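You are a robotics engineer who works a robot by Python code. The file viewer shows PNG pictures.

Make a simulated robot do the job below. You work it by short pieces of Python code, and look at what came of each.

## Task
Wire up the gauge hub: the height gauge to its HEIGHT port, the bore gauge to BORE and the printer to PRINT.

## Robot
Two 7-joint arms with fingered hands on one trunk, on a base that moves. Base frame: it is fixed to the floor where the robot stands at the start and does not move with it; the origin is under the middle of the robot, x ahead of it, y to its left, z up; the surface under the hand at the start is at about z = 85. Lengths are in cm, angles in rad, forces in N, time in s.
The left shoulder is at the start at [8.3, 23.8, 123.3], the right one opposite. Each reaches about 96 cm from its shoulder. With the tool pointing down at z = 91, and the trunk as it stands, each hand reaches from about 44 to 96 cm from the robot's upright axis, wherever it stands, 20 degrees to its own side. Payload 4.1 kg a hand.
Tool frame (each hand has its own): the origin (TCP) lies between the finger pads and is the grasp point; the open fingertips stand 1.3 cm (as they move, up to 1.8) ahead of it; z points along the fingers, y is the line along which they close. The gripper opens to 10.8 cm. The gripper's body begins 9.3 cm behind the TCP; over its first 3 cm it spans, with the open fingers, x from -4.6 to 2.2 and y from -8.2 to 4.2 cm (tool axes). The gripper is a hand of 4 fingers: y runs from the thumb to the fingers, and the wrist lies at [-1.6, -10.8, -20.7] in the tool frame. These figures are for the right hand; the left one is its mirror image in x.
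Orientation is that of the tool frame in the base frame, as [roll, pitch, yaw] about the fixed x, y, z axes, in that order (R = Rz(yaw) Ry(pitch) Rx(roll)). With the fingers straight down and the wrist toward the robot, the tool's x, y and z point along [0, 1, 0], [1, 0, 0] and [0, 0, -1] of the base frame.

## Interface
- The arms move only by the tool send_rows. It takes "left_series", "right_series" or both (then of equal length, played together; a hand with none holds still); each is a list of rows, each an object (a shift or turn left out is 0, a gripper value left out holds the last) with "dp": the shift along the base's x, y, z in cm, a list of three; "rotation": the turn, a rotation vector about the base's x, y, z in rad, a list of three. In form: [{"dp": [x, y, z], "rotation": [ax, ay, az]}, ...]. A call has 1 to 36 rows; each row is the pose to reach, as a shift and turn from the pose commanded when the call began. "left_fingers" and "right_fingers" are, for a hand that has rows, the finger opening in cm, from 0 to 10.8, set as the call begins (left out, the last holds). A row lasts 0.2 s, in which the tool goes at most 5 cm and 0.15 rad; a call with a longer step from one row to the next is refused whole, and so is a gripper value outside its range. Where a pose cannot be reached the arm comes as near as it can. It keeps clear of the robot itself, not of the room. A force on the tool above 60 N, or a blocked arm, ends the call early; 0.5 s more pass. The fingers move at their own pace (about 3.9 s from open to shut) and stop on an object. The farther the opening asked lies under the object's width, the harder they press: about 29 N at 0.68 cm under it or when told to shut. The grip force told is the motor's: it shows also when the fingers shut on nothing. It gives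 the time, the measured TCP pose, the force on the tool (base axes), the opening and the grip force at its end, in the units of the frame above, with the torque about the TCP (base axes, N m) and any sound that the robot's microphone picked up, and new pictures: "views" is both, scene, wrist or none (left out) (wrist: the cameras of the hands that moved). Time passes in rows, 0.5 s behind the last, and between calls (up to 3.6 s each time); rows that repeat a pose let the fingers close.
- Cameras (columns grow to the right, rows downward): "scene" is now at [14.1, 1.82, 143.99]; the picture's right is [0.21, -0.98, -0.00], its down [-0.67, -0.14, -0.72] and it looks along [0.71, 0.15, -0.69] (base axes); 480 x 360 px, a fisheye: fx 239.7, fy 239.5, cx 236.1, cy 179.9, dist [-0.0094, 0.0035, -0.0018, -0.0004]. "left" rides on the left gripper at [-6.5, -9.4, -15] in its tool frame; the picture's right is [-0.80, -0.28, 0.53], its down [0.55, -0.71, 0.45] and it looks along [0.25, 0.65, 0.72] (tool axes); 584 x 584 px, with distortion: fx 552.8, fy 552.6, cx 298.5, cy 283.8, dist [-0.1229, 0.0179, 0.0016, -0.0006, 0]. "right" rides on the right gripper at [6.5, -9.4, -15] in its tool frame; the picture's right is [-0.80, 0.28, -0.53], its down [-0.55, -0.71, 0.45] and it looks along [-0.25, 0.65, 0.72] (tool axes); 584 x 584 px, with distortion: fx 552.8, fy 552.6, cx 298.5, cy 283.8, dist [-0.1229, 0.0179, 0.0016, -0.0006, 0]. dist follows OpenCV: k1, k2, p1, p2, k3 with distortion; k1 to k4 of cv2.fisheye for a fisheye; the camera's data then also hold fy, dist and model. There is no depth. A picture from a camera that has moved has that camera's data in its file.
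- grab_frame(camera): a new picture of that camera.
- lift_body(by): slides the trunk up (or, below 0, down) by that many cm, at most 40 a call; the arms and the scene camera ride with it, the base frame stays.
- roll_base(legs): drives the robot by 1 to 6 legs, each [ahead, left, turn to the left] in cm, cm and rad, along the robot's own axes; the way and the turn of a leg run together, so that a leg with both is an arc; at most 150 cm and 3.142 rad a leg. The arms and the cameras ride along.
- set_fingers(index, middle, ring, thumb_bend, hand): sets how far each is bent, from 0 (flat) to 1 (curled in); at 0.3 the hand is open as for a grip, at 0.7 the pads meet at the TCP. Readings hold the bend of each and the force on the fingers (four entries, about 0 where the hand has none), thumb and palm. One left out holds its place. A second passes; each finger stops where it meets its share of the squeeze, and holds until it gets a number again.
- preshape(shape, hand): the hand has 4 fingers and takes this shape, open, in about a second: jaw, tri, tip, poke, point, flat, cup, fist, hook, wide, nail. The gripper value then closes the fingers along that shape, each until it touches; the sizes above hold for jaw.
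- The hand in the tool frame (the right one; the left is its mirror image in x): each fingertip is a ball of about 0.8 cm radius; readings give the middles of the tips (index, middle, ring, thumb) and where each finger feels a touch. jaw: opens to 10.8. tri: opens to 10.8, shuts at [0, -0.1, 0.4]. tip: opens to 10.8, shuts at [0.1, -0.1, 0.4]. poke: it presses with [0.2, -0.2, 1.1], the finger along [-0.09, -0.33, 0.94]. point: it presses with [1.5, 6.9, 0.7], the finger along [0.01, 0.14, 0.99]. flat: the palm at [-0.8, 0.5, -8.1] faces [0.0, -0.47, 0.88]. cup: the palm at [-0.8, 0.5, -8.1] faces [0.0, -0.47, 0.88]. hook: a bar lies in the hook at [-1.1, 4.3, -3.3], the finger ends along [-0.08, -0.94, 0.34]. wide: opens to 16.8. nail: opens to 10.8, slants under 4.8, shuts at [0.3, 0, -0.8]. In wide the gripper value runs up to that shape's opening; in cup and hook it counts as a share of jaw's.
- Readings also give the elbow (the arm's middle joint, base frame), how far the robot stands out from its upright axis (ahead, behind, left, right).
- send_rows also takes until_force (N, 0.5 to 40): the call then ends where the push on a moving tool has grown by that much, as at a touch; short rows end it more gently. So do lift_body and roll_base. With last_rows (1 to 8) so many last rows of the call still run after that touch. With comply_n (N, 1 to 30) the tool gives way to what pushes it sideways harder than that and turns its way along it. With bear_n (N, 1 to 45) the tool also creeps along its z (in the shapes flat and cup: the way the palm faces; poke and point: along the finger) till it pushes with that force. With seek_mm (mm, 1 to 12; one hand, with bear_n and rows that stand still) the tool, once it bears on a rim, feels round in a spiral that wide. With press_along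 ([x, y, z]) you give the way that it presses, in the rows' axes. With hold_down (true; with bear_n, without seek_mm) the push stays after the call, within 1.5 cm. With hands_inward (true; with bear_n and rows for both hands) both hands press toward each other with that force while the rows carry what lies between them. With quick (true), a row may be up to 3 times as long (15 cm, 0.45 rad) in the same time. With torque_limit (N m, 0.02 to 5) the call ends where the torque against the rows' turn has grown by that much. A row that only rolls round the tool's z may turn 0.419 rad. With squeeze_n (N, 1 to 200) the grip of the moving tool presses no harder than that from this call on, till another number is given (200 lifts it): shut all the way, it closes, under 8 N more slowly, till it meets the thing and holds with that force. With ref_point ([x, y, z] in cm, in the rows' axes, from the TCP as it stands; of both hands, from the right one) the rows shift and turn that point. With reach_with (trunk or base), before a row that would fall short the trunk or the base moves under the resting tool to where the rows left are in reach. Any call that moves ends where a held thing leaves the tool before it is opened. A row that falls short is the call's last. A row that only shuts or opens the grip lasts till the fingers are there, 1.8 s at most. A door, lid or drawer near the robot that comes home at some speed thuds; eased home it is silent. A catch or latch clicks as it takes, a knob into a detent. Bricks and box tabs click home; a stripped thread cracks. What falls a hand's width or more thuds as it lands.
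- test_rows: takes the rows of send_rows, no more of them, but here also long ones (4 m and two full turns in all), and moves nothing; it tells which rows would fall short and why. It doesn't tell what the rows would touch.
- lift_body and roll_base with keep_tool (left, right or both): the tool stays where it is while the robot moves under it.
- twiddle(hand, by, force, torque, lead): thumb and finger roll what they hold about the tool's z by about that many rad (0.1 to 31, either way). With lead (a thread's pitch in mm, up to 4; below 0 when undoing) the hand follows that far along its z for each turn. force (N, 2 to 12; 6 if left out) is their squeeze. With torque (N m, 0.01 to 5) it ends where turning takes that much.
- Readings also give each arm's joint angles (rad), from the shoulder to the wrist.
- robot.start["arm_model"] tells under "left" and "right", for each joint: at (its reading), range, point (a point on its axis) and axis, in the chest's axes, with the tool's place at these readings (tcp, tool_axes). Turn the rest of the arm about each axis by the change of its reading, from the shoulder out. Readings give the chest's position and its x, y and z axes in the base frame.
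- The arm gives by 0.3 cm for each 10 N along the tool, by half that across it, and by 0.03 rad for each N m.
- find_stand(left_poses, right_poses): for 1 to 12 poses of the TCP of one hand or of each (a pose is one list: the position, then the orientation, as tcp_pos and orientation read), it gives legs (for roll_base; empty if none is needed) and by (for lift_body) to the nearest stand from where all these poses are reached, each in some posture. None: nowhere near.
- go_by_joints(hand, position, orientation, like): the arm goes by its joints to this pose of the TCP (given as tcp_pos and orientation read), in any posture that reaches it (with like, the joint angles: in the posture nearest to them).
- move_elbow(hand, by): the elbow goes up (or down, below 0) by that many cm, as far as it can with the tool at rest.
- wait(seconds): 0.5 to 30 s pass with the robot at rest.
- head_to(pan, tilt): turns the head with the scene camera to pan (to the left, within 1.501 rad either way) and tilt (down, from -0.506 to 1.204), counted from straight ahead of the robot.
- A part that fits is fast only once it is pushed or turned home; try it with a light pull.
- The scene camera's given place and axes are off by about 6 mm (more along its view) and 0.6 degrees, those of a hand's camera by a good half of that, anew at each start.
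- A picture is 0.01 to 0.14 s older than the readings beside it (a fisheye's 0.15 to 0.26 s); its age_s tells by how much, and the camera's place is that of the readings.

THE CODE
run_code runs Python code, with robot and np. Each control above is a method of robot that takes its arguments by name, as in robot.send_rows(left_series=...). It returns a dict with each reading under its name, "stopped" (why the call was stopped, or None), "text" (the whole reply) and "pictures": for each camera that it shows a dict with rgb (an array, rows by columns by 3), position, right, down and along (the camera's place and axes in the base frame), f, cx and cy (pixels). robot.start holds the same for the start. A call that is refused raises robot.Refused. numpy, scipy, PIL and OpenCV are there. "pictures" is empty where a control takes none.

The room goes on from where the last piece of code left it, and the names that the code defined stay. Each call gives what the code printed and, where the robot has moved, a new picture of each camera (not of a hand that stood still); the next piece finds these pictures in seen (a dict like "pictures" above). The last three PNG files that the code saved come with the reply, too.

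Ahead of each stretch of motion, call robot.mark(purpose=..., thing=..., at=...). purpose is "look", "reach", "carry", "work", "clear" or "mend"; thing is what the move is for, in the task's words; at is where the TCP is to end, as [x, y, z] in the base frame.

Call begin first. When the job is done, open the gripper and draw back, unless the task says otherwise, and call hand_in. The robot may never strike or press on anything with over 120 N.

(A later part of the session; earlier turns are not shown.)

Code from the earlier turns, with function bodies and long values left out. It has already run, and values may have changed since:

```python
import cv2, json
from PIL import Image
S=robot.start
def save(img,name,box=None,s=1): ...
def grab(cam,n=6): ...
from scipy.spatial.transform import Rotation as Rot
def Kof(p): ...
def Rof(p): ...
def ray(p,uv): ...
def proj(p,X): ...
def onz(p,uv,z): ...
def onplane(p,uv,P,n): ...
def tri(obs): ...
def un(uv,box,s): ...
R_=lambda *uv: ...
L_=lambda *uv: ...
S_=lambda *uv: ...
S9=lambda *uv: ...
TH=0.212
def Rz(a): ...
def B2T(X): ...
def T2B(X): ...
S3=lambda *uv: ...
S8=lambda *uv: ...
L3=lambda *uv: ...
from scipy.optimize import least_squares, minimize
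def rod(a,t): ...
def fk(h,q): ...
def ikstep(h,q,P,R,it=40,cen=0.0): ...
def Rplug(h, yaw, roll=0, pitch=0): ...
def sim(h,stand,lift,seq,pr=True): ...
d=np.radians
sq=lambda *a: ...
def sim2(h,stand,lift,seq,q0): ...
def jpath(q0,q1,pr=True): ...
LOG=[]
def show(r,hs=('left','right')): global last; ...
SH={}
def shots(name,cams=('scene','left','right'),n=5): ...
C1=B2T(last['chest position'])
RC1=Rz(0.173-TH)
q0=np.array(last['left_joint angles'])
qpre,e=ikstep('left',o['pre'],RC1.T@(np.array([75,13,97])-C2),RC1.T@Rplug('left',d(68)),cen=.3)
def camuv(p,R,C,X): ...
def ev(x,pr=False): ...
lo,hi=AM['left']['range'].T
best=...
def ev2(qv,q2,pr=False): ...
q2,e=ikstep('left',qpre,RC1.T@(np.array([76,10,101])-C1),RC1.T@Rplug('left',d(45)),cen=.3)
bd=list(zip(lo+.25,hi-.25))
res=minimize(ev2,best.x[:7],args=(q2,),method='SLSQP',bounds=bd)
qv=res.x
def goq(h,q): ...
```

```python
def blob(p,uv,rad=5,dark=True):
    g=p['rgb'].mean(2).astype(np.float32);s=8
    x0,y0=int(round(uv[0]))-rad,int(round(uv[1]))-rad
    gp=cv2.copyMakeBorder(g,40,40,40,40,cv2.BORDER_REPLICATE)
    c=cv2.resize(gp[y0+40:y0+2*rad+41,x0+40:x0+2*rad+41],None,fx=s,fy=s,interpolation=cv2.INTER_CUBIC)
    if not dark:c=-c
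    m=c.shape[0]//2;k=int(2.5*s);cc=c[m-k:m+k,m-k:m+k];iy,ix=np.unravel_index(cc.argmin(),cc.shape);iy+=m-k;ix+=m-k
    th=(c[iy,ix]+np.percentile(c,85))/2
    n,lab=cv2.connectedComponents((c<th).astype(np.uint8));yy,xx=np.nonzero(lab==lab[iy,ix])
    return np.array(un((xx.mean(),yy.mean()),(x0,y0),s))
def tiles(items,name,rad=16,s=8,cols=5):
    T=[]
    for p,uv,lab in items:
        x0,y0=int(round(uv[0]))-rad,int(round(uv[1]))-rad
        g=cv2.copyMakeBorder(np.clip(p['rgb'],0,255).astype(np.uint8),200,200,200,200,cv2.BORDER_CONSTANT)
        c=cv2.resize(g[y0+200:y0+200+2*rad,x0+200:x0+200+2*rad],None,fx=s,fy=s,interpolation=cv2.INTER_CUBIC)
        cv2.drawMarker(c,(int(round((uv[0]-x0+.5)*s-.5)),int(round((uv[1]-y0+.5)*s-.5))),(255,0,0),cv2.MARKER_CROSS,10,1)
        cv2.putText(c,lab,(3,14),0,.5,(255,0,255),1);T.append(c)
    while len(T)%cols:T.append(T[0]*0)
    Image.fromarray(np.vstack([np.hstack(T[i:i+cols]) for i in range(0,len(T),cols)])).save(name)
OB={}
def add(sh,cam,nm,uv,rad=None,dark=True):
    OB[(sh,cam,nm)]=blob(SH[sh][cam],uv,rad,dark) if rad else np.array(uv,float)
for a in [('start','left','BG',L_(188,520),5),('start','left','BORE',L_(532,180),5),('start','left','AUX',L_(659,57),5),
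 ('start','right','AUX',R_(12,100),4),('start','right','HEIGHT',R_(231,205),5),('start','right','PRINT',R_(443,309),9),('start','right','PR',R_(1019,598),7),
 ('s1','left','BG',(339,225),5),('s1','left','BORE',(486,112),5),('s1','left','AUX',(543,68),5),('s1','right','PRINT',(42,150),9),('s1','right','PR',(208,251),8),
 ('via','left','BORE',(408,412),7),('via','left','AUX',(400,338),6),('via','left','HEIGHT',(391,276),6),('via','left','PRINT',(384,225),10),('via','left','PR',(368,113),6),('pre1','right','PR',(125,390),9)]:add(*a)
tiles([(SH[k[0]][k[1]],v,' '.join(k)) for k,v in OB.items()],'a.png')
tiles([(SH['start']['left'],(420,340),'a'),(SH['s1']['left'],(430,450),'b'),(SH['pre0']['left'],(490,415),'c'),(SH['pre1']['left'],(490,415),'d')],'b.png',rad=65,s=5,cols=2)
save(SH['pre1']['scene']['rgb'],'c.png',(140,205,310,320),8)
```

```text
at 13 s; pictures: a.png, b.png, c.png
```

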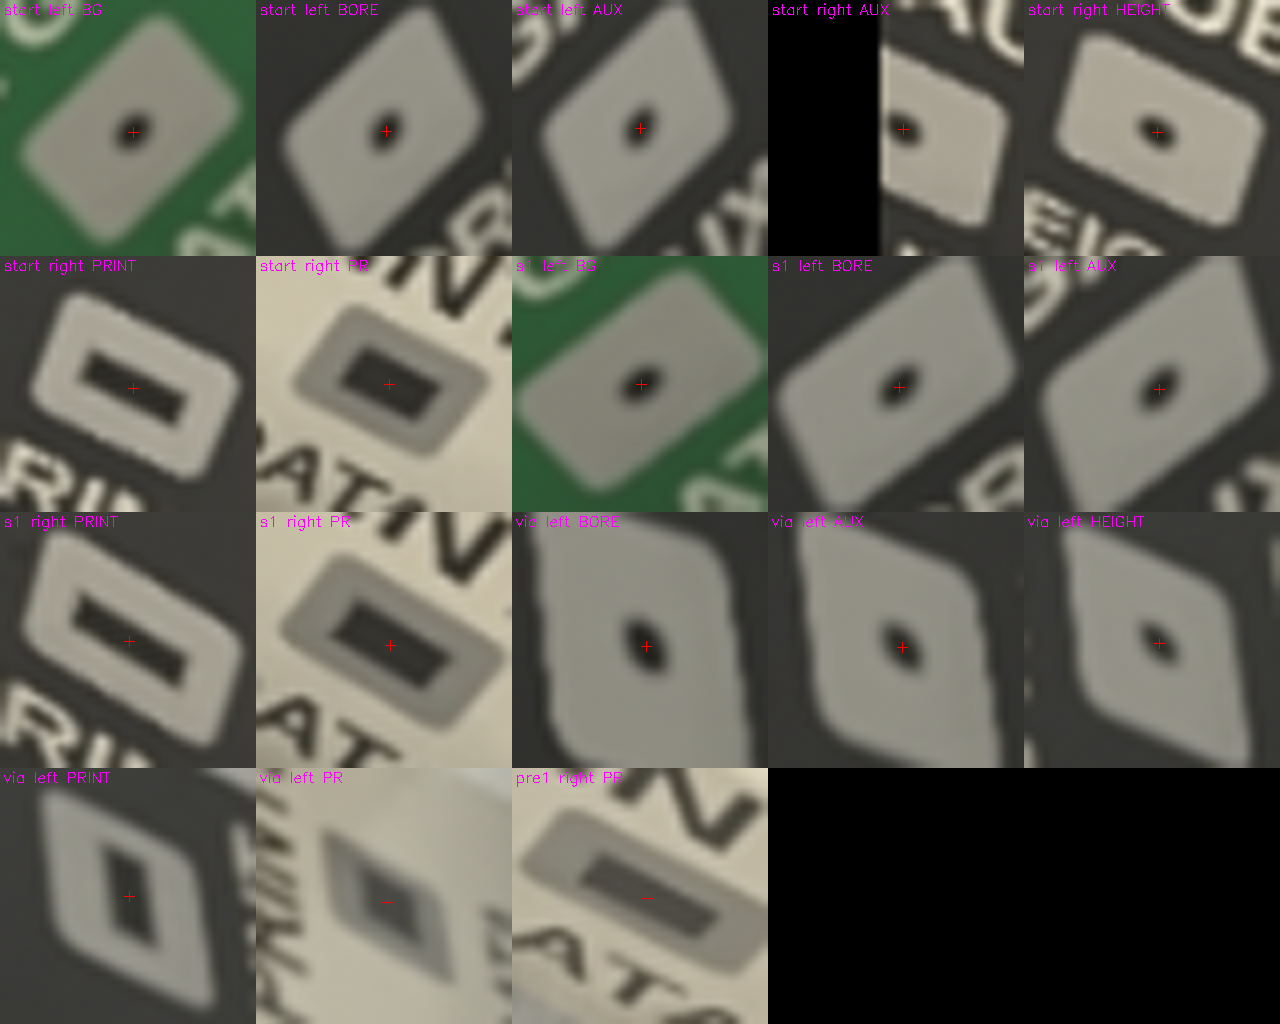

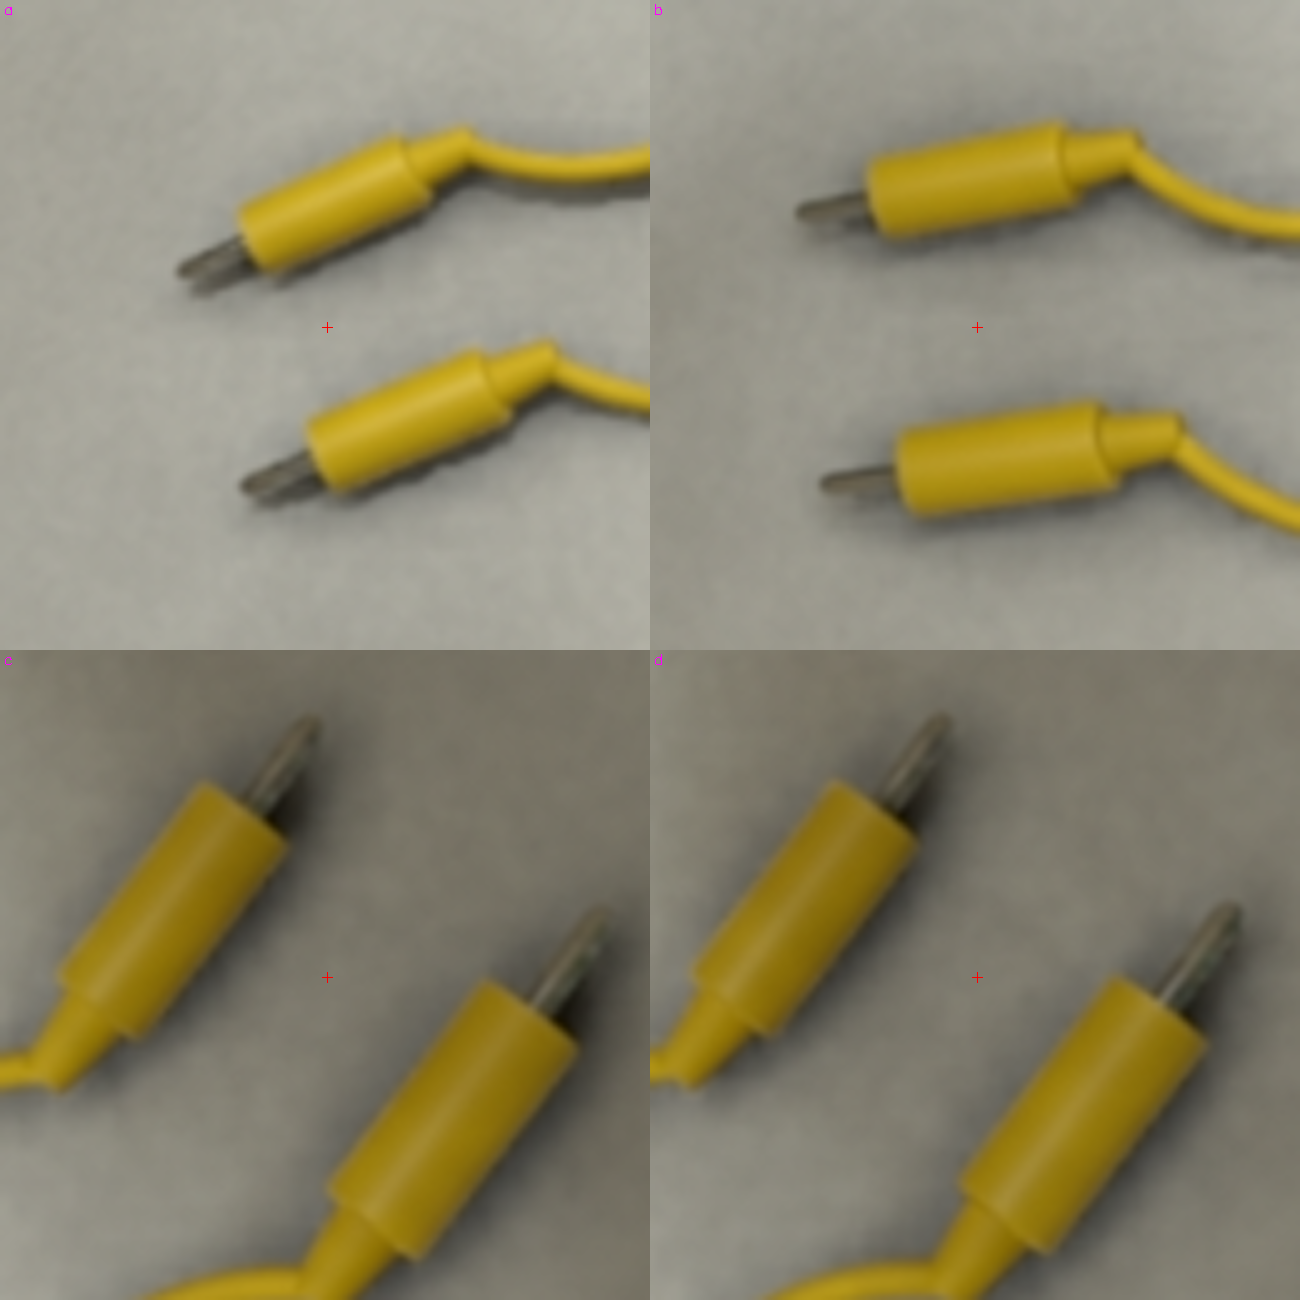

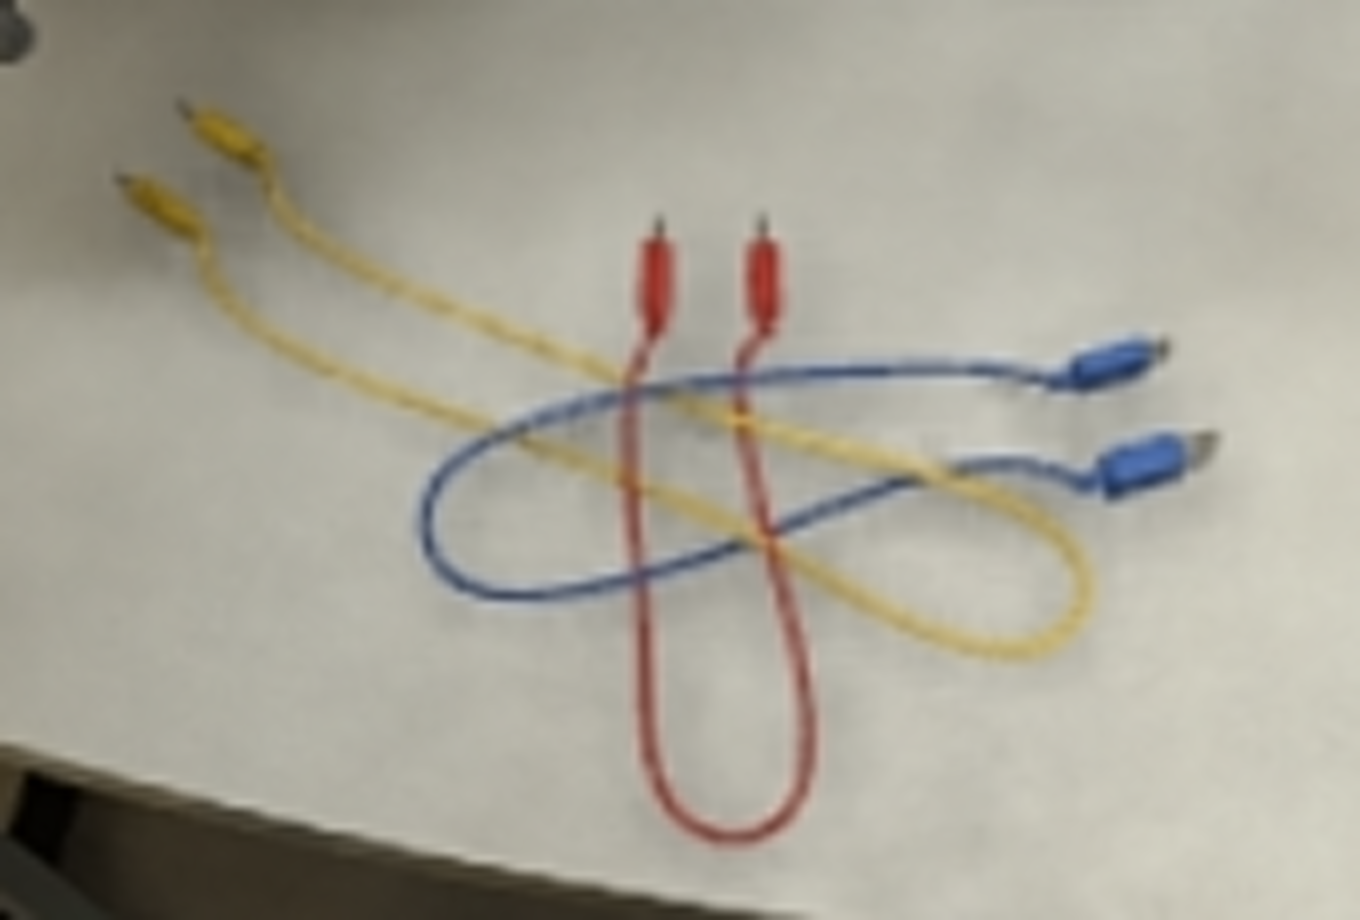

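```python
for sh,org,off,pts in [('start',(355,275),(0,0),dict(y1t=(178,273),y1c=(336,205),y2t=(242,488),y2c=(409,421))),
 ('s1',(365,385),(650,0),dict(y1t=(796,214),y1c=(974.5,181),y2t=(820,486),y2c=(1009,459))),
 ('pre0',(425,350),(0,650),dict(y1t=(604,905),y1c=(452,1119),y2t=(317,716),y2c=(171.5,910))),
 ('pre1',(425,350),(650,650),dict(y1t=(1236,902),y1c=(1083,1115),y2t=(947,714),y2c=(803,909)))]:
    for k,v in pts.items(): add(sh,'left',k,un(np.array(v)-off,org,5))
OB[('via','left','PR')]+=[.3,.6];OB[('pre1','right','PR')]+=[.2,-.5]
PT={'HG':[97.1,25.7,88.8],'BG':[97.1,9.6,88.8],'BORE':[97.1,-5.8,88.8],'AUX':[97.1,-11.5,88.8],'HEIGHT':[97.1,-17.2,88.8],'PRINT':[97.1,-23,88.8],'PR':[97.1,-40.1,88.8]}
it=[]
for sh in ['start','s1','via','pre1']:
    for k in PT:
        uv=proj(SH[sh]['scene'],T2B(PT[k])+[0,0,.6])[0];it.append((SH[sh]['scene'],uv,sh+' '+k))
tiles(it,'a.png',rad=8,s=12,cols=7)
```

```text
at 13 s; pictures: a.png
```

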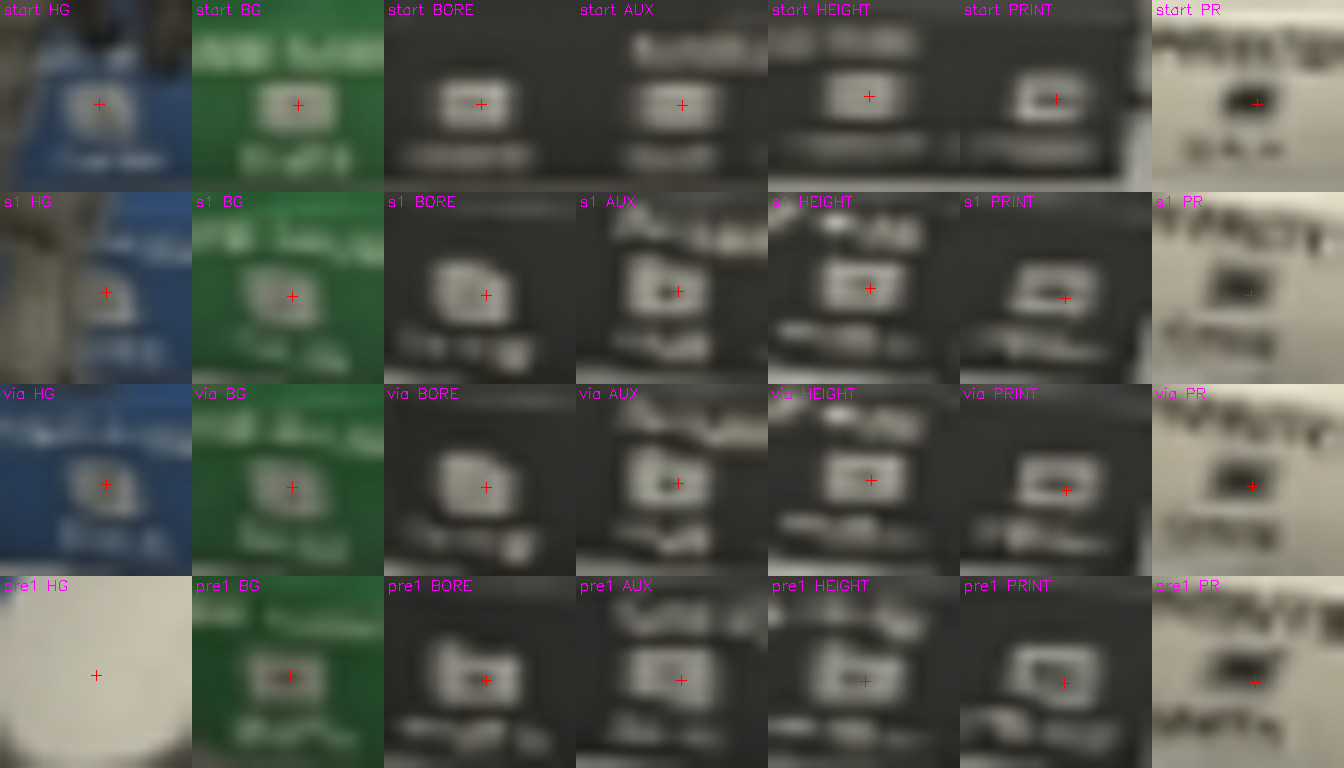

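```python
pk=[[(101,108),(297,106),(475,104),(679,105),(862,96),(1050,97),(1250,102)],
[None,(283,296),(472,293),(666,288),(864,286),(1056,289),(1240,287)],
[(103,487),(288,488),(477,485),(668,480),(865,479),(1059,482),(1242,481)],
[None,(287,676),(477,677),(673,675),(859,676),(1055,674),(1243,669)]]
for i,sh in enumerate(['start','s1','via','pre1']):
    for j,k in enumerate(list(PT)[:7]):
        if pk[i][j]:
            uv=it[i*7+j][1];add(sh,'scene',k,un(np.array(pk[i][j])-[192*j,192*i],(round(uv[0])-8,round(uv[1])-8),12))
for k,a,b in [('y1c',(225,134),(196,109)),('y2c',(162,203),(151,171)),('r1c',(656,276),(632,163)),('r2c',(764,275),(728,155)),('Bc',(1110,364),(1042,176)),('Ac',(1143,465),(1092,243))]:
    add('pre1','scene',k,un(a,(140,205),8));add('start','scene',k,S9(*b))
PT.update(y1c=[78.8,11.7,85.6],y1t=[79.8,14,85.6],y2c=[75,13,85.6],y2t=[76,15.5,85.6],r1c=[76,-5.9,85.6],r2c=[76.4,-9.7,85.6],Bc=[75,-22.8,85.6],Ac=[71.3,-23.9,85.6])
PT={k:np.array(v,float) for k,v in PT.items()}
MT={c:np.zeros(6) for c in ['scene','left','right']};DV={}
def corr(p,cam,m=None,dv=np.zeros(6)):
    # corrected camera, in bench coordinates
    m=MT[cam] if m is None else m;R=Rof(p);U,_,V=np.linalg.svd(R);R=U@V
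    pos=p['position']+R@m[:3]+dv[:3];R=Rz(-TH)@cv2.Rodrigues(dv[3:])[0]@R@cv2.Rodrigues(m[3:])[0]
    q=dict(p);q.update(position=B2T(pos),right=R[:,0],down=R[:,1],along=R[:,2]);return q
def cam(sh,c): return corr(SH[sh][c],c,None,DV.get((sh,c),np.zeros(6)))
EXTRA=[]
def BA(pr=True):
    views=sorted({k[:2] for k in OB});names=sorted({k[2] for k in OB});cs=list(MT)
    x0=np.r_[np.concatenate([MT[c] for c in cs]),np.zeros(6*len(views)),np.concatenate([PT[n] for n in names])]
    def unp(x): return {c:x[6*i:6*i+6] for i,c in enumerate(cs)},{v:x[18+6*i:24+6*i] for i,v in enumerate(views)},{n:x[18+6*len(views)+3*i:][:3] for i,n in enumerate(names)}
    def f(x,pr=False):
        m,dv,pt=unp(x);r=[]
        for c in cs:r.append(m[c]/(np.array([.4,.4,.6,.008,.008,.008])*(1 if c=='scene' else .6)))
        for v in views:
            r.append(dv[v]/np.array([.07,.07,.07,.0015,.0015,.0015]));p=corr(SH[v[0]][v[1]],v[1],m[v[1]],dv[v]);ks=[k for k in OB if k[:2]==v]
            e=proj(p,[pt[k[2]] for k in ks])-[OB[k] for k in ks];r.append(e.ravel()/(.3 if v[1]=='scene' else .4))
            if pr:print(v,'rms %.2f'%np.sqrt((e**2).mean()),dv[v][:3].round(2),(dv[v][3:]*1e3).round(1))
        r.append(np.array([pt[k][2]-pt['BORE'][2] for k in ['AUX','HEIGHT','PRINT']])/.01)
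        r.append(np.array([pt[k][2]-pt['BORE'][2] for k in ['BG','HG','PR']])/.1)
        r.append(np.array([pt[k][2]-pt['y1c'][2] for k in ['y2c','y1t','y2t','r1c','r2c']])/.04)
        for g in EXTRA:r.append(np.ravel(g(m,pt)))
        return np.concatenate(r)
    res=least_squares(f,x0,x_scale='jac');m,dv,pt=unp(res.x);MT.update(m);DV.update(dv);PT.update(pt)
    sm,_,sp=unp(np.sqrt(np.diag(np.linalg.pinv(res.jac.T@res.jac))))
    print('chi2',2*res.cost,'dof',len(res.fun)-len(res.x))
    if pr:
        f(res.x,True)
    for c in cs:print(c,m[c][:3],m[c][3:]*1e3,'sd',sm[c][:3].round(2))
    for n in names:print(n,pt[n].round(2),sp[n].round(2))
BA()
```

```text
chi2 44.247435768802404 dof 110
('pre0', 'left') rms 0.16 [ 0.06 -0.01 -0.01] [-0.3 -0.8 -0.1]
('pre1', 'left') rms 0.19 [-0.08  0.   -0.01] [-0.1  0.9 -0.2]
('pre1', 'right') rms 0.02 [-0.   -0.01 -0.  ] [-0.2  0.1 -0.1]
('pre1', 'scene') rms 0.10 [-0.03  0.02  0.  ] [0.7 0.5 0.6]
('s1', 'left') rms 0.12 [ 0.04 -0.01 -0.01] [ 0.2 -0.2 -0.8]
('s1', 'right') rms 0.13 [ 0.01 -0.04 -0.02] [-0.6  0.3 -0.8]
('s1', 'scene') rms 0.15 [ 0.01 -0.01 -0.01] [-0.2  0.1 -0.6]
('start', 'left') rms 0.18 [-0.03 -0.02  0.01] [-0.8  0.1  0.2]
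('start', 'right') rms 0.09 [-0.01  0.05  0.03] [ 1.5 -0.4  0.8]
('start', 'scene') rms 0.14 [ 0.01 -0.01  0.01] [-0.7 -0.3  0.1]
('via', 'left') rms 0.08 [0.03 0.04 0.01] [ 0.  -0.5  1.2]
('via', 'scene') rms 0.12 [0. 0. 0.] [-0.  -0.1  0.1]
scene [-0.286  0.199 -0.513] [-5.885 -1.161 -8.195] sd [0.28 0.3  0.23]
left [-0.091  0.316  0.359] [-2.839 -2.754  2.551] sd [0.15 0.14 0.15]
right [-0.053  0.051 -0.349] [ 0.933 -5.366  5.876] sd [0.19 0.18 0.21]
AUX [ 96.73 -10.89  88.93] [0.14 0.11 0.25]
Ac [ 70.84 -23.36  86.19] [0.26 0.17 0.42]
BG [96.31 10.15 88.93] [0.16 0.07 0.26]
BORE [96.61 -5.11 88.93] [0.14 0.09 0.25]
Bc [ 74.64 -21.95  86.16] [0.29 0.16 0.43]
HEIGHT [ 96.85 -16.67  88.93] [0.15 0.13 0.25]
HG [95.91 26.09 88.93] [0.29 0.16 0.27]
PR [ 97.42 -39.71  88.91] [0.18 0.2  0.25]
PRINT [ 96.99 -22.44  88.93] [0.15 0.14 0.25]
r1c [75.9  -5.62 85.53] [0.12 0.11 0.24]
r2c [76.59 -9.44 85.52] [0.13 0.12 0.24]
y1c [78.7  12.08 85.53] [0.05 0.04 0.24]
y1t [79.68 14.66 85.57] [0.05 0.05 0.24]
y2c [75.05 13.5  85.52] [0.05 0.05 0.24]
y2t [76.06 16.07 85.56] [0.05 0.05 0.24]
at 13 s; pictures: none, as the robot has not moved
```

```python
from scipy.interpolate import PchipInterpolator
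YAW=0.022
def pose(h,r=None):
    r=r or last
    return B2T(r[h+'_tcp_pos']),Rz(-TH)@Rot.from_euler('xyz',r[h+'_orientation']).as_matrix()
def mkrows(h,wps,step=3.5,rstep=.13,nmin=3):
    P,R=pose(h);K=[np.zeros(6)]+[np.r_[np.array(p)-P,Rot.from_matrix(r@R.T).as_rotvec()] for p,r in wps];K=np.array(K)
    D=np.diff(K,axis=0);sl=np.r_[0,np.cumsum(np.maximum(np.linalg.norm(D[:,:3],axis=1)/step,np.linalg.norm(D[:,3:],axis=1)/rstep)+1e-6)]
    f=PchipInterpolator(sl,K,axis=0);n=max(nmin,int(np.ceil(sl[-1]))+2)
    while True:
        w=np.minimum(1,np.minimum(np.arange(1,n+1),np.arange(n,0,-1))/3);X=f(np.r_[0,np.cumsum(w)/w.sum()]*sl[-1]);D=np.diff(X,axis=0)
        if np.linalg.norm(D[:,:3],axis=1).max()<=min(4.9,step*1.25) and np.linalg.norm(D[:,3:],axis=1).max()<.148:break
        n+=1
    return [{'dp':T2B(x[:3]).tolist(),'rotation':T2B(x[3:]).tolist()} for x in X[1:]]
def brief(r,h):
    global last
    last=r;LOG.append(r);P,R=pose(h)
    print('t',r['time_s'],'stopped',r['stopped'],'| P',P.round(2),'rpy',Rot.from_matrix(R@Rplug(h,0).T).as_euler('xyz').round(3),'F',B2T(r[h+'_contact_force']).round(1),'M',B2T(r[h+'_moment']).round(2))
    print('  w',r[h+'_grip_width'],'gf',r[h+'_grasp_force'],'ff',r[h+'_finger forces'],'tips',r[h+'_fingertips'],'\n  q',r[h+'_joint angles'],'elbow',B2T(r[h+'_elbow']).round(0),'chest z',r['chest position'][2])
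    for k,v in r.items():
        if k not in S:print('  ',k,':',v)
def go(h,wps,fingers=None,step=3.5,rstep=.13,nmin=3,**kw):
    rows=mkrows(h,wps,step,rstep,nmin);t=robot.test_rows(**{h+'_series':rows})
    if 'fall short' in t['text'] : print('NOT MOVED',t['text']);raise RuntimeError('short')
    if fingers is not None:kw[h+'_fingers']=fingers
    brief(robot.send_rows(**{h+'_series':rows},**kw),h)
def rel(h,dps,fingers=None,**kw):
    if fingers is not None:kw[h+'_fingers']=fingers
    brief(robot.send_rows(**{h+'_series':[{'dp':T2B(x).tolist()} for x in dps]},**kw),h)
def mark(p,thing,at): robot.mark(purpose=p,thing=thing,at=[float(x) for x in T2B(at)])
u=PT['y2t']-PT['y2c'];yw=np.arctan2(u[1],u[0]);u=np.array([np.cos(yw),np.sin(yw),0]);G=PT['y2c']-.55*u;G[2]=88.6
mark('reach','height gauge cable plug',[*G[:2],86.2])
go('left',[(G,Rplug('left',yw))],fingers=2.7,step=1.3,nmin=12);shots('y2a',('left','scene'))
def overlay(sh,c,X,name,box=None,s=3,circ=None):
    p=cam(sh,c);box=box or (0,0,p['rgb'].shape[1],p['rgb'].shape[0])
    im=cv2.resize(np.clip(p['rgb'][box[1]:box[3],box[0]:box[2]],0,255).astype(np.uint8),None,fx=s,fy=s,interpolation=cv2.INTER_CUBIC)
    for i,(x,uv) in enumerate(zip(X,proj(p,X))):
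        q=tuple(int(round(a)) for a in (uv-box[:2]+.5)*s-.5)
        if max(abs(q[0]),abs(q[1]))>5000:continue
        cv2.drawMarker(im,q,(255,0,255),cv2.MARKER_CROSS,8,1)
        if circ and circ[i]:cv2.circle(im,q,int(s*p['f']*circ[i]/np.dot(x-p['position'],p['along'])),(0,255,0),1)
    Image.fromarray(im).save(name)
def tipsW(h,r=None):
    r=r or last;P,R=pose(h,r);return np.array(r[h+'_fingertips'])@R.T+P
overlay('y2a','left',list(tipsW('left'))+[PT[k] for k in ['y1c','y1t','y2c','y2t']],'a.png',(184,184,584,584),3,[.8]*4+[0]*4)
```

```text
t 15.8 stopped None | P [74.85 13.12 88.52] rpy [ 0.004 -0.005  1.189] F [-0.1  0.2  0.1] M [-0.01 -0.03  0.01]
  w 2.77 gf 0.0 ff [0.0, 0.0, 0.0, 0.1, 0.0, 0.0] tips [[-0.92, 1.99, 0.49], [0.83, 2.11, 0.4], [2.74, -0.79, -5.99], [0.05, -2.17, 0.31]] 
  q [1.623, 1.028, -2.194, 1.641, -1.075, 1.377, 0.271] elbow [ 68.  27. 132.] chest z 123.01
   left joints allow a turn about the tool's z of : [3.665, -4.712]
at 16 s; pictures: scene, left, a.png
```

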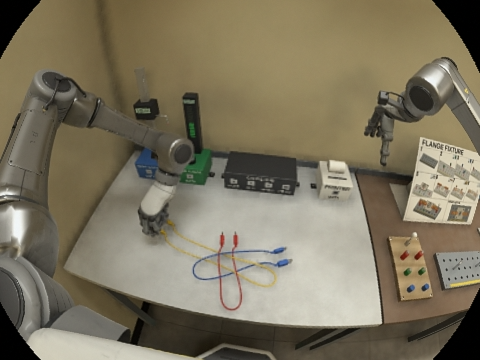

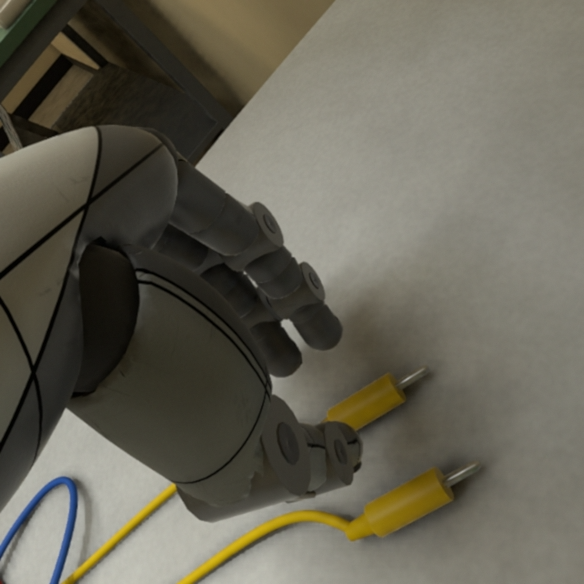

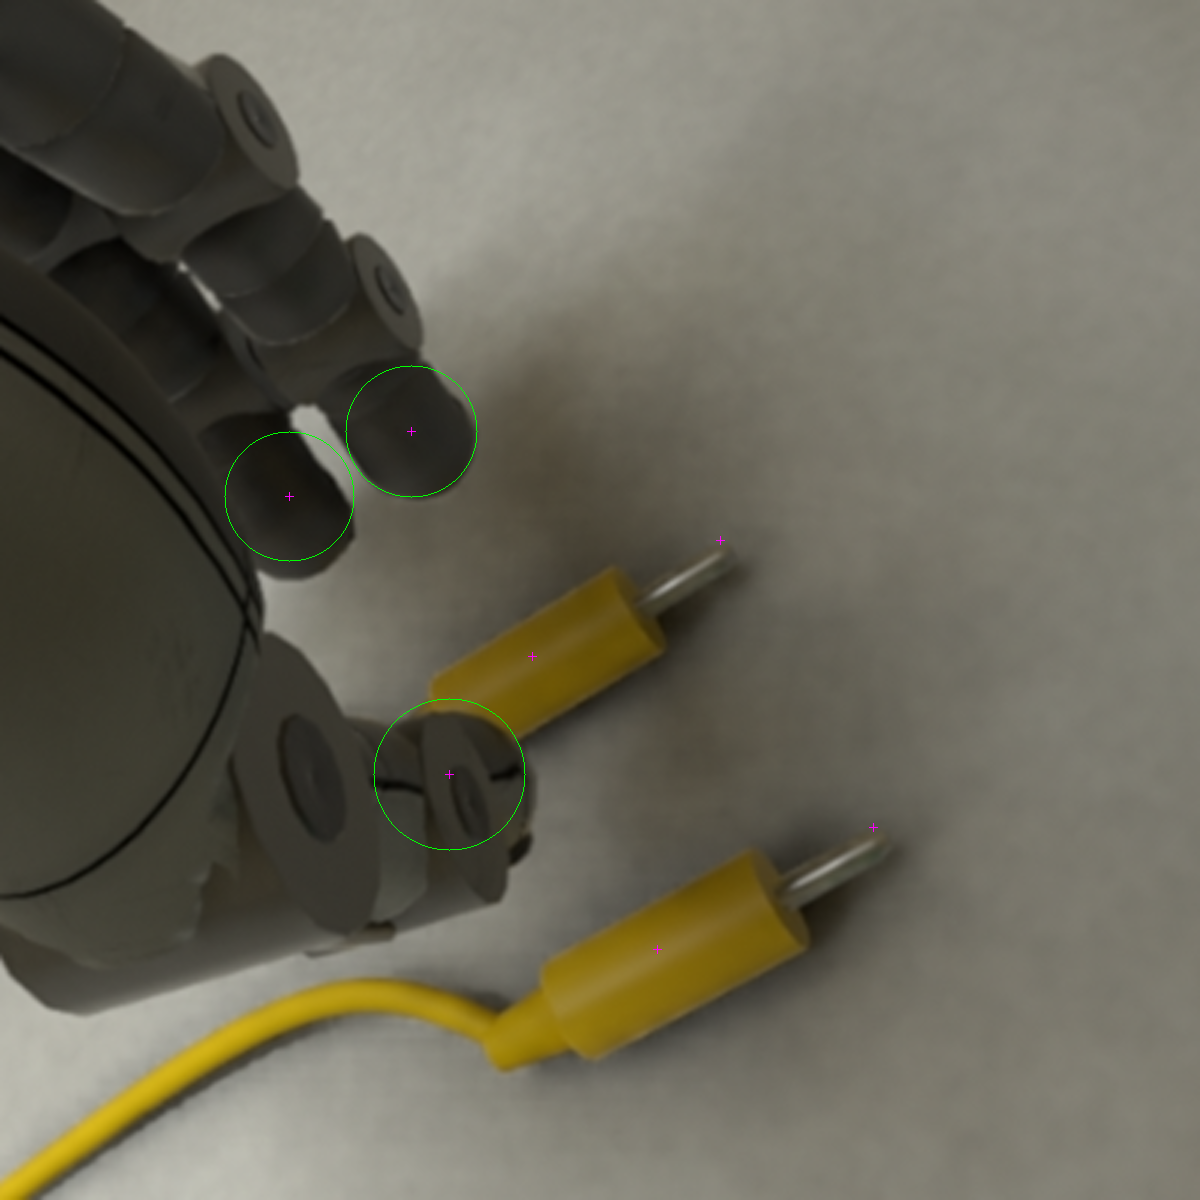

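```python
for k,v in dict(y2t=(735,553),y2c=(547,666),y1t=(888,840),y1c=(673,957)).items():add('y2a','left',k,un(v,(184,184),3))
BA(False)
def local(sh,c,names):
    # feature places as seen from this picture's own pose reading
    p=corr(SH[sh][c],c);return [onz(p,OB[(sh,c,k)],PT[k][2]) for k in names]
c_,t_=local('y2a','left',['y2c','y2t']);print(c_,t_,DV[('y2a','left')])
u=PT['y2t']-PT['y2c'];yw=np.arctan2(u[1],u[0]);u=np.array([np.cos(yw),np.sin(yw),0]);G=PT['y2c']-.55*u;G[2]=85.8
go('left',[([*G[:2],87.2],Rplug('left',yw,.035,-.05)),(G,Rplug('left',yw,.035,-.05))],step=.3,until_force=2.5)
```

```text
chi2 53.274750492852746 dof 118
scene [-0.236  0.297 -0.605] [-5.808 -1.136 -8.15 ] sd [0.28 0.29 0.23]
left [-0.118  0.232  0.299] [-5.394 -1.277  2.752] sd [0.14 0.13 0.14]
right [ 0.001  0.089 -0.284] [ 0.062 -5.162  5.783] sd [0.19 0.18 0.21]
AUX [ 96.81 -10.96  88.77] [0.14 0.1  0.24]
Ac [ 70.83 -23.46  86.03] [0.27 0.16 0.41]
BG [96.4  10.16 88.76] [0.16 0.06 0.25]
BORE [96.69 -5.16 88.77] [0.14 0.08 0.24]
Bc [ 74.64 -22.04  86.  ] [0.29 0.16 0.43]
HEIGHT [ 96.93 -16.76  88.77] [0.15 0.12 0.24]
HG [95.97 26.13 88.78] [0.29 0.16 0.26]
PR [ 97.49 -39.84  88.75] [0.18 0.19 0.25]
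PRINT [ 97.06 -22.54  88.78] [0.15 0.14 0.24]
r1c [75.93 -5.66 85.32] [0.12 0.11 0.23]
r2c [76.63 -9.5  85.32] [0.13 0.11 0.23]
y1c [78.73 12.1  85.33] [0.05 0.04 0.23]
y1t [79.73 14.68 85.36] [0.05 0.04 0.23]
y2c [75.07 13.52 85.32] [0.05 0.04 0.23]
y2t [76.1  16.1  85.35] [0.05 0.05 0.23]
[75.191 13.538 85.322] [76.22  16.093 85.348] [-0.052 -0.012  0.082 -0.     0.001  0.   ]
t 18.6 stopped stopped in row 11 (left hand): the force on the tool changed by as much as was asked; the commanded pose now lies on the row's line, as far along as the tool got | P [74.87 12.8  86.28] rpy [ 0.033 -0.046  1.195] F [-0.3  0.3 -0.3] M [-0.04 -0.    0.02]
  w 2.78 gf 0.0 ff [0.0, 0.1, 0.0, 0.0, 0.0, 0.1] tips [[-0.92, 1.99, 0.49], [0.83, 2.11, 0.4], [2.74, -0.79, -5.99], [0.05, -2.17, 0.31]] 
  q [1.548, 0.986, -2.14, 1.593, -1.121, 1.412, 0.325] elbow [ 69.  26. 129.] chest z 122.96
   left joints allow a turn about the tool's z of : [3.84, -4.712]
   stopped in row 11 (left hand) : the force on the tool changed by as much as was asked; the commanded pose now lies on the row's line, as far along as the tool got
at 19 s; pictures: scene, left
```

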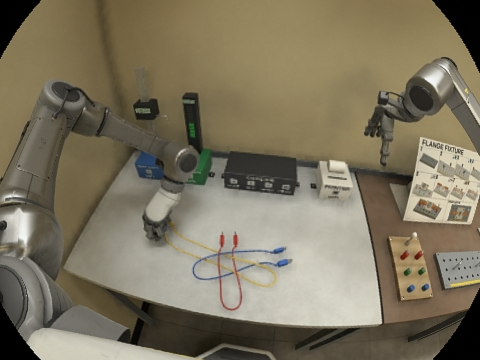

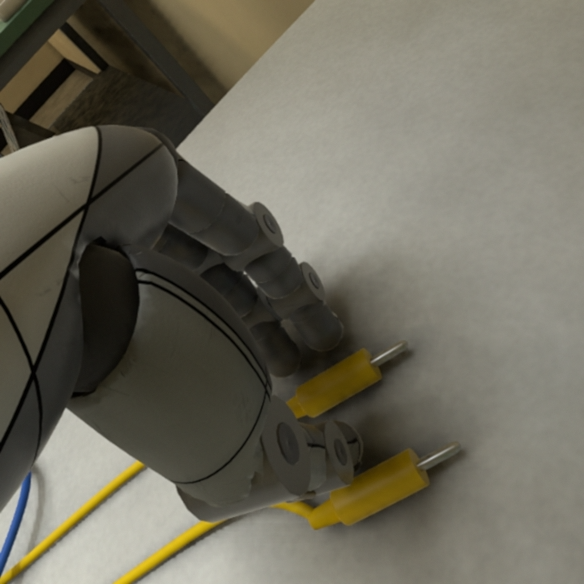

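```python
shots('y2b',('left',))
overlay('y2b','left',list(tipsW('left'))+[PT[k] for k in ['y1c','y1t','y2c','y2t']],'a.png',(240,290,490,540),5,[.8]*4+[0]*4)
P,R=pose('left');print(tipsW('left'),[(PT[k]-P)@R for k in ['y2c','y2t']])
print(last['text'])
```

```text
[[73.35  14.412 85.898]
 [72.598 12.825 85.911]
 [74.68   9.64  92.109]
 [76.866 11.98  85.898]] [array([-0.698,  0.042,  0.993]), array([-3.47 ,  0.036,  1.094])]
time_s: 18.6
left_tcp_pos: [70.5, 28.27, 86.28]
left_orientation: [3.109, 0.046, -1.735]
left_contact_force: [-0.3, 0.2, -0.3]
left_moment: [-0.04, -0.01, 0.02]
left_grip_width: 2.78
left_grasp_force: 0.0
left_shape: tri
left_bend: [0.6, 0.6, 0.95, 0.6]
left_finger forces: [0.0, 0.1, 0.0, 0.0, 0.0, 0.1]
left_fingertips: [[-0.92, 1.99, 0.49], [0.83, 2.11, 0.4], [2.74, -0.79, -5.99], [0.05, -2.17, 0.31]]
left_joint angles: [1.548, 0.986, -2.14, 1.593, -1.121, 1.412, 0.325]
left_elbow: [62.27, 39.82, 129.4]
right_tcp_pos: [96.3, -22.42, 114.51]
right_orientation: [-3.138, 0.0, 1.744]
right_contact_force: [0.1, 0.3, -0.4]
right_moment: [-0.04, 0.01, -0.02]
right_grip_width: 10.79
right_grasp_force: 0.1
right_shape: jaw
right_bend: [0.3, 0.3, 0.3, 0.3]
right_finger forces: [0.0, 0.0, 0.0, 0.0, 0.1, 0.0]
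right_fingertips: [[0.9, 6.14, 0.44], [-0.98, 6.25, 0.37], [-2.76, 6.2, -0.02], [-0.69, -6.12, 0.28]]
right_joint angles: [1.18, 1.089, -0.628, 1.817, -2.019, 1.609, -2.313]
right_elbow: [74.72, -54.98, 124.2]
left joints allow a turn about the tool's z of: [3.84, -4.712]
trunk travel left (down, up): [-73.6, 20.4]
robot x, y, heading: [30.23, -11.4, 0.174]
stands out: [71.4, 28.9, 53.7, 59.0]
chest position: [30.79, -11.4, 122.96]
chest axes: [[0.9852, 0.1712, -0.0045], [-0.1712, 0.9852, 0.0], [0.0045, 0.0007, 1.0]]
head pan, tilt: [0.213, 0.757]
stopped in row 11 (left hand): the force on the tool changed by as much as was asked; the commanded pose now lies on the row's line, as far along as the tool got
at 19 s; pictures: a.png
```

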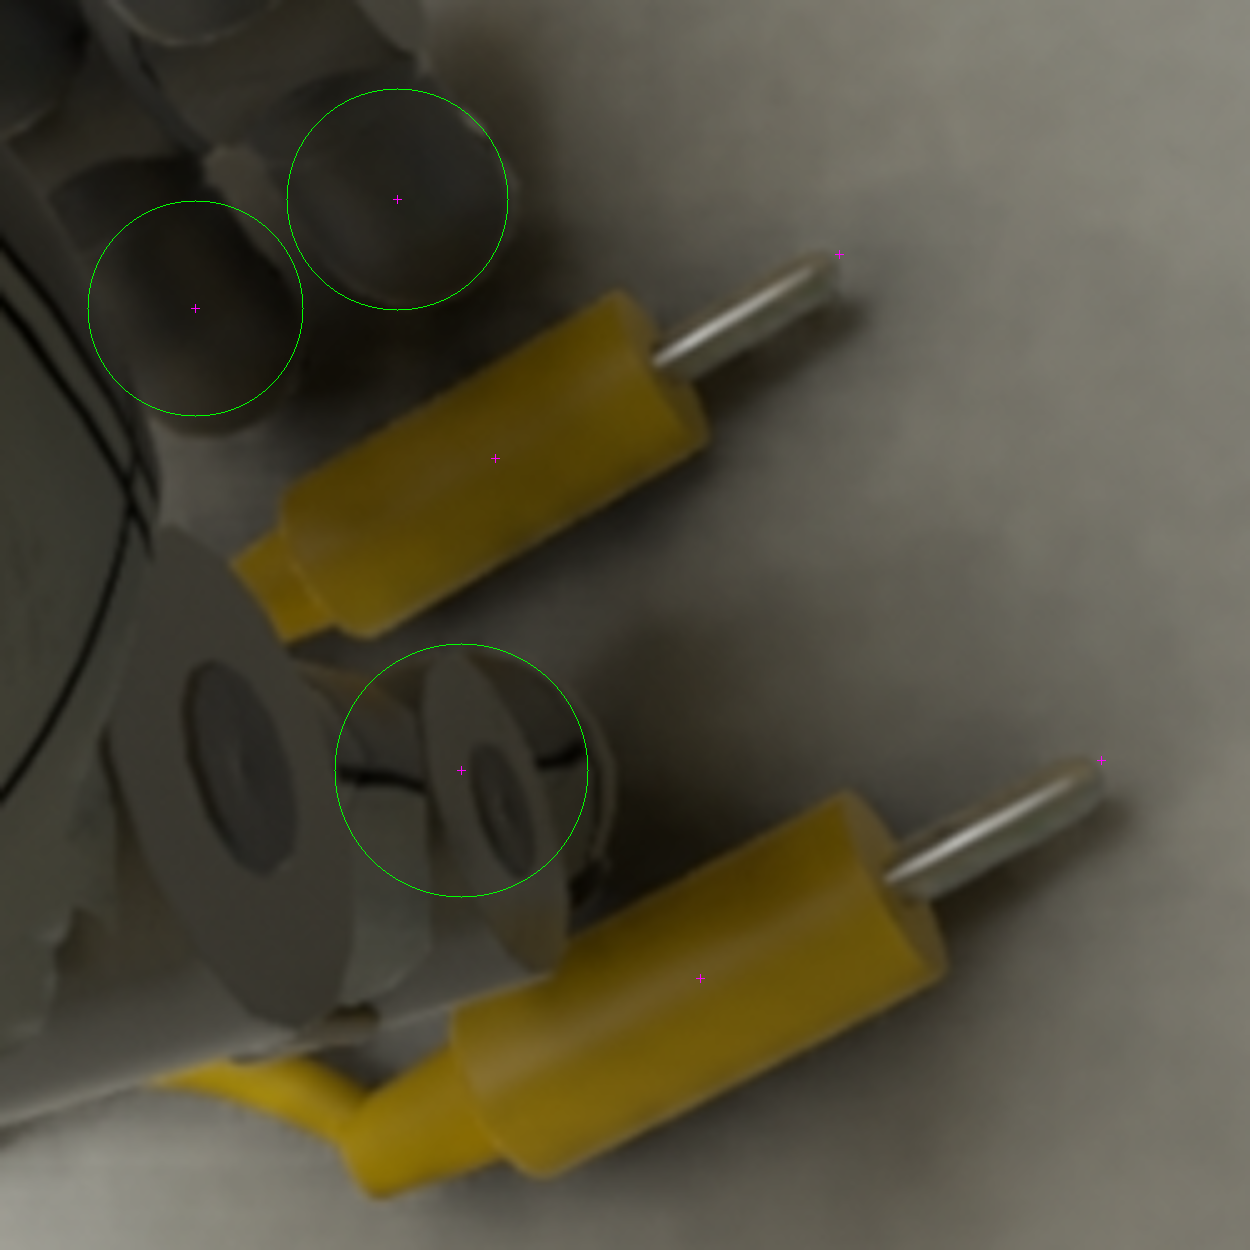

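```python
for k,v in dict(y2t=(836,262),y2c=(491,463),y1t=(1104,772),y1c=(696,984)).items():add('y2b','left',k,un(v,(240,290),5))
EXTRA.append(lambda m,pt:(pt['y2c'][2]-85.58)/.06)
sh_=u*.15+[0,0,-.04]
rel('left',[sh_*.5]+[sh_]*4,fingers=0,squeeze_n=20)
shots('y2c',('left',))
overlay('y2c','left',list(tipsW('left'))+[PT[k] for k in ['y1c','y1t','y2c','y2t']],'a.png',(240,290,490,540),5,[.8]*4+[0]*4)
```

```text
t 21.3 stopped None | P [74.74 13.05 86.47] rpy [ 0.033 -0.044  1.198] F [-1.2 -0.3  3.7] M [-0.03  0.01  0.05]
  w 0.52 gf 10.8 ff [4.9, 6.2, 0.0, 0.0, 8.2, 0.0] tips [[-0.92, 0.8, 0.35], [0.97, 0.76, 0.38], [2.76, -0.58, -6.7], [-0.01, -1.26, 0.32]] 
  q [1.55, 0.99, -2.14, 1.59, -1.121, 1.415, 0.319] elbow [ 69.  26. 129.] chest z 122.97
   left_mean force : [-0.77, -0.77, 3.26]
   left_touch : [[-0.96, 0.18, 0.76], [0.65, 0.42, 0.71], None, [-0.07, -0.7, 0.52]]
   right_mean force : [-0.16, -0.05, -0.27]
   left joints allow a turn about the tool's z of : [3.665, -4.887]
at 21 s; pictures: scene, left, a.png
```

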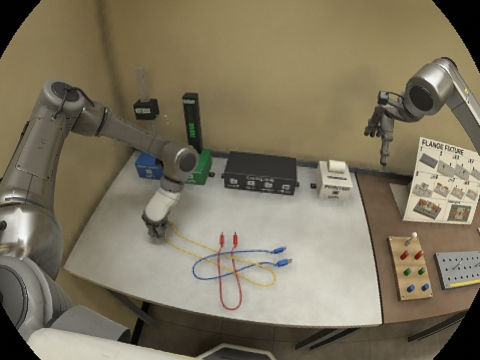

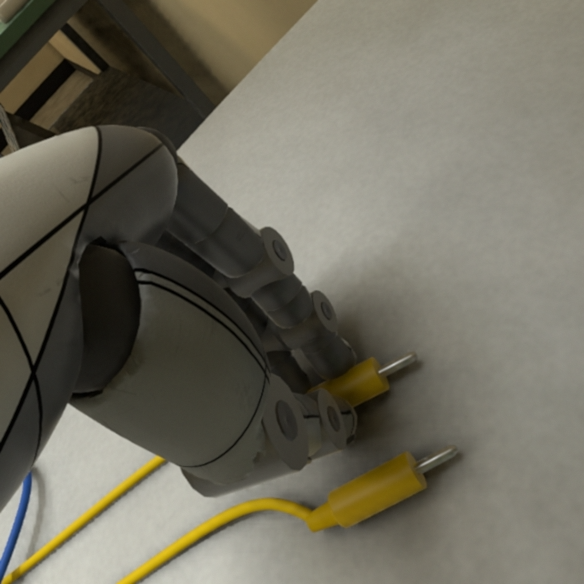

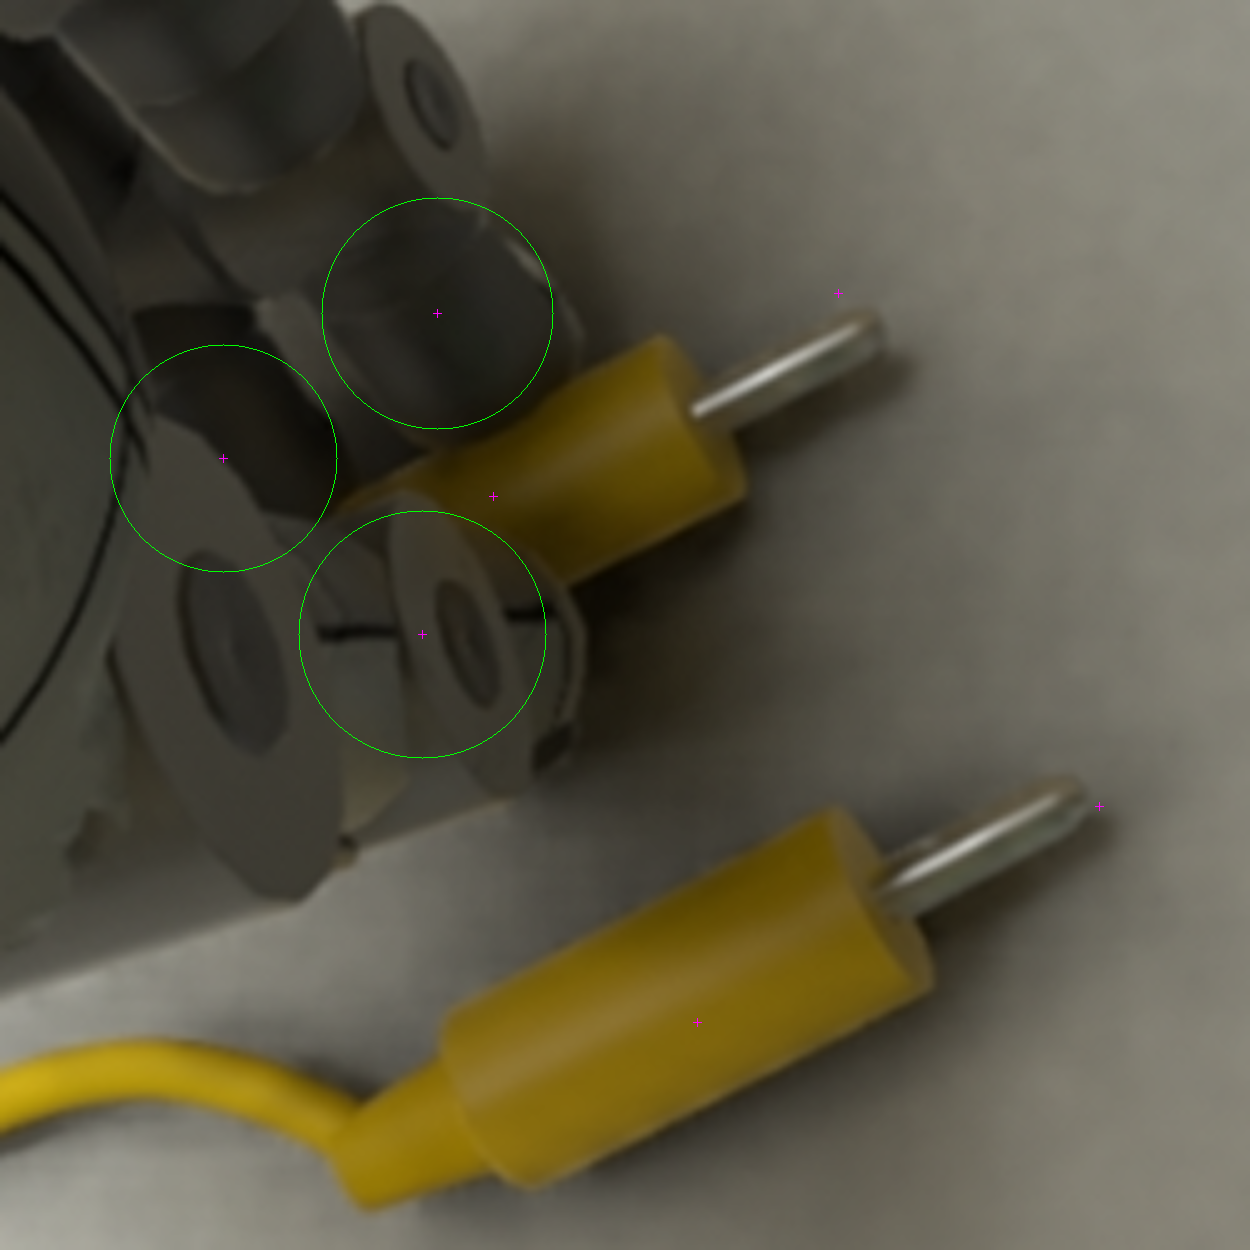

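```python
Z=np.zeros(3)
rel('left',[[0,0,-.15],[0,0,-.3]]+[[0,0,-.3]]*4,fingers=1.5,bear_n=6)
print(tipsW('left'))
shots('y2d',('left',))
overlay('y2d','left',list(tipsW('left'))+[PT[k] for k in ['y1c','y1t','y2c','y2t']],'a.png',(240,290,490,540),4,[.8]*4+[0]*4)
```

```text
t 22.6 stopped None | P [74.9  13.19 86.32] rpy [ 0.034 -0.044  1.197] F [-0.8  0.7  4.2] M [-0.01  0.01  0.01]
  w 1.68 gf 0.1 ff [0.0, 1.2, 0.1, 0.1, 2.5, 0.0] tips [[-0.88, 1.24, 0.5], [1.03, 1.27, 0.36], [2.76, -0.58, -6.7], [-0.02, -1.71, 0.18]] 
  q [1.546, 0.99, -2.14, 1.588, -1.122, 1.412, 0.318] elbow [ 69.  26. 129.] chest z 122.76
   left_mean force : [-0.85, -0.44, 3.83]
   left_touch : [None, [1.43, 1.01, 1.25], None, [-0.46, -2.02, 1.15]]
   right_mean force : [-0.03, -0.06, -0.06]
   left joints allow a turn about the tool's z of : [3.84, -4.887]
[[74.063 14.491 85.901]
 [73.34  12.718 85.958]
 [74.537 10.061 92.869]
 [76.5   12.6   86.084]]
at 23 s; pictures: scene, left, a.png
```

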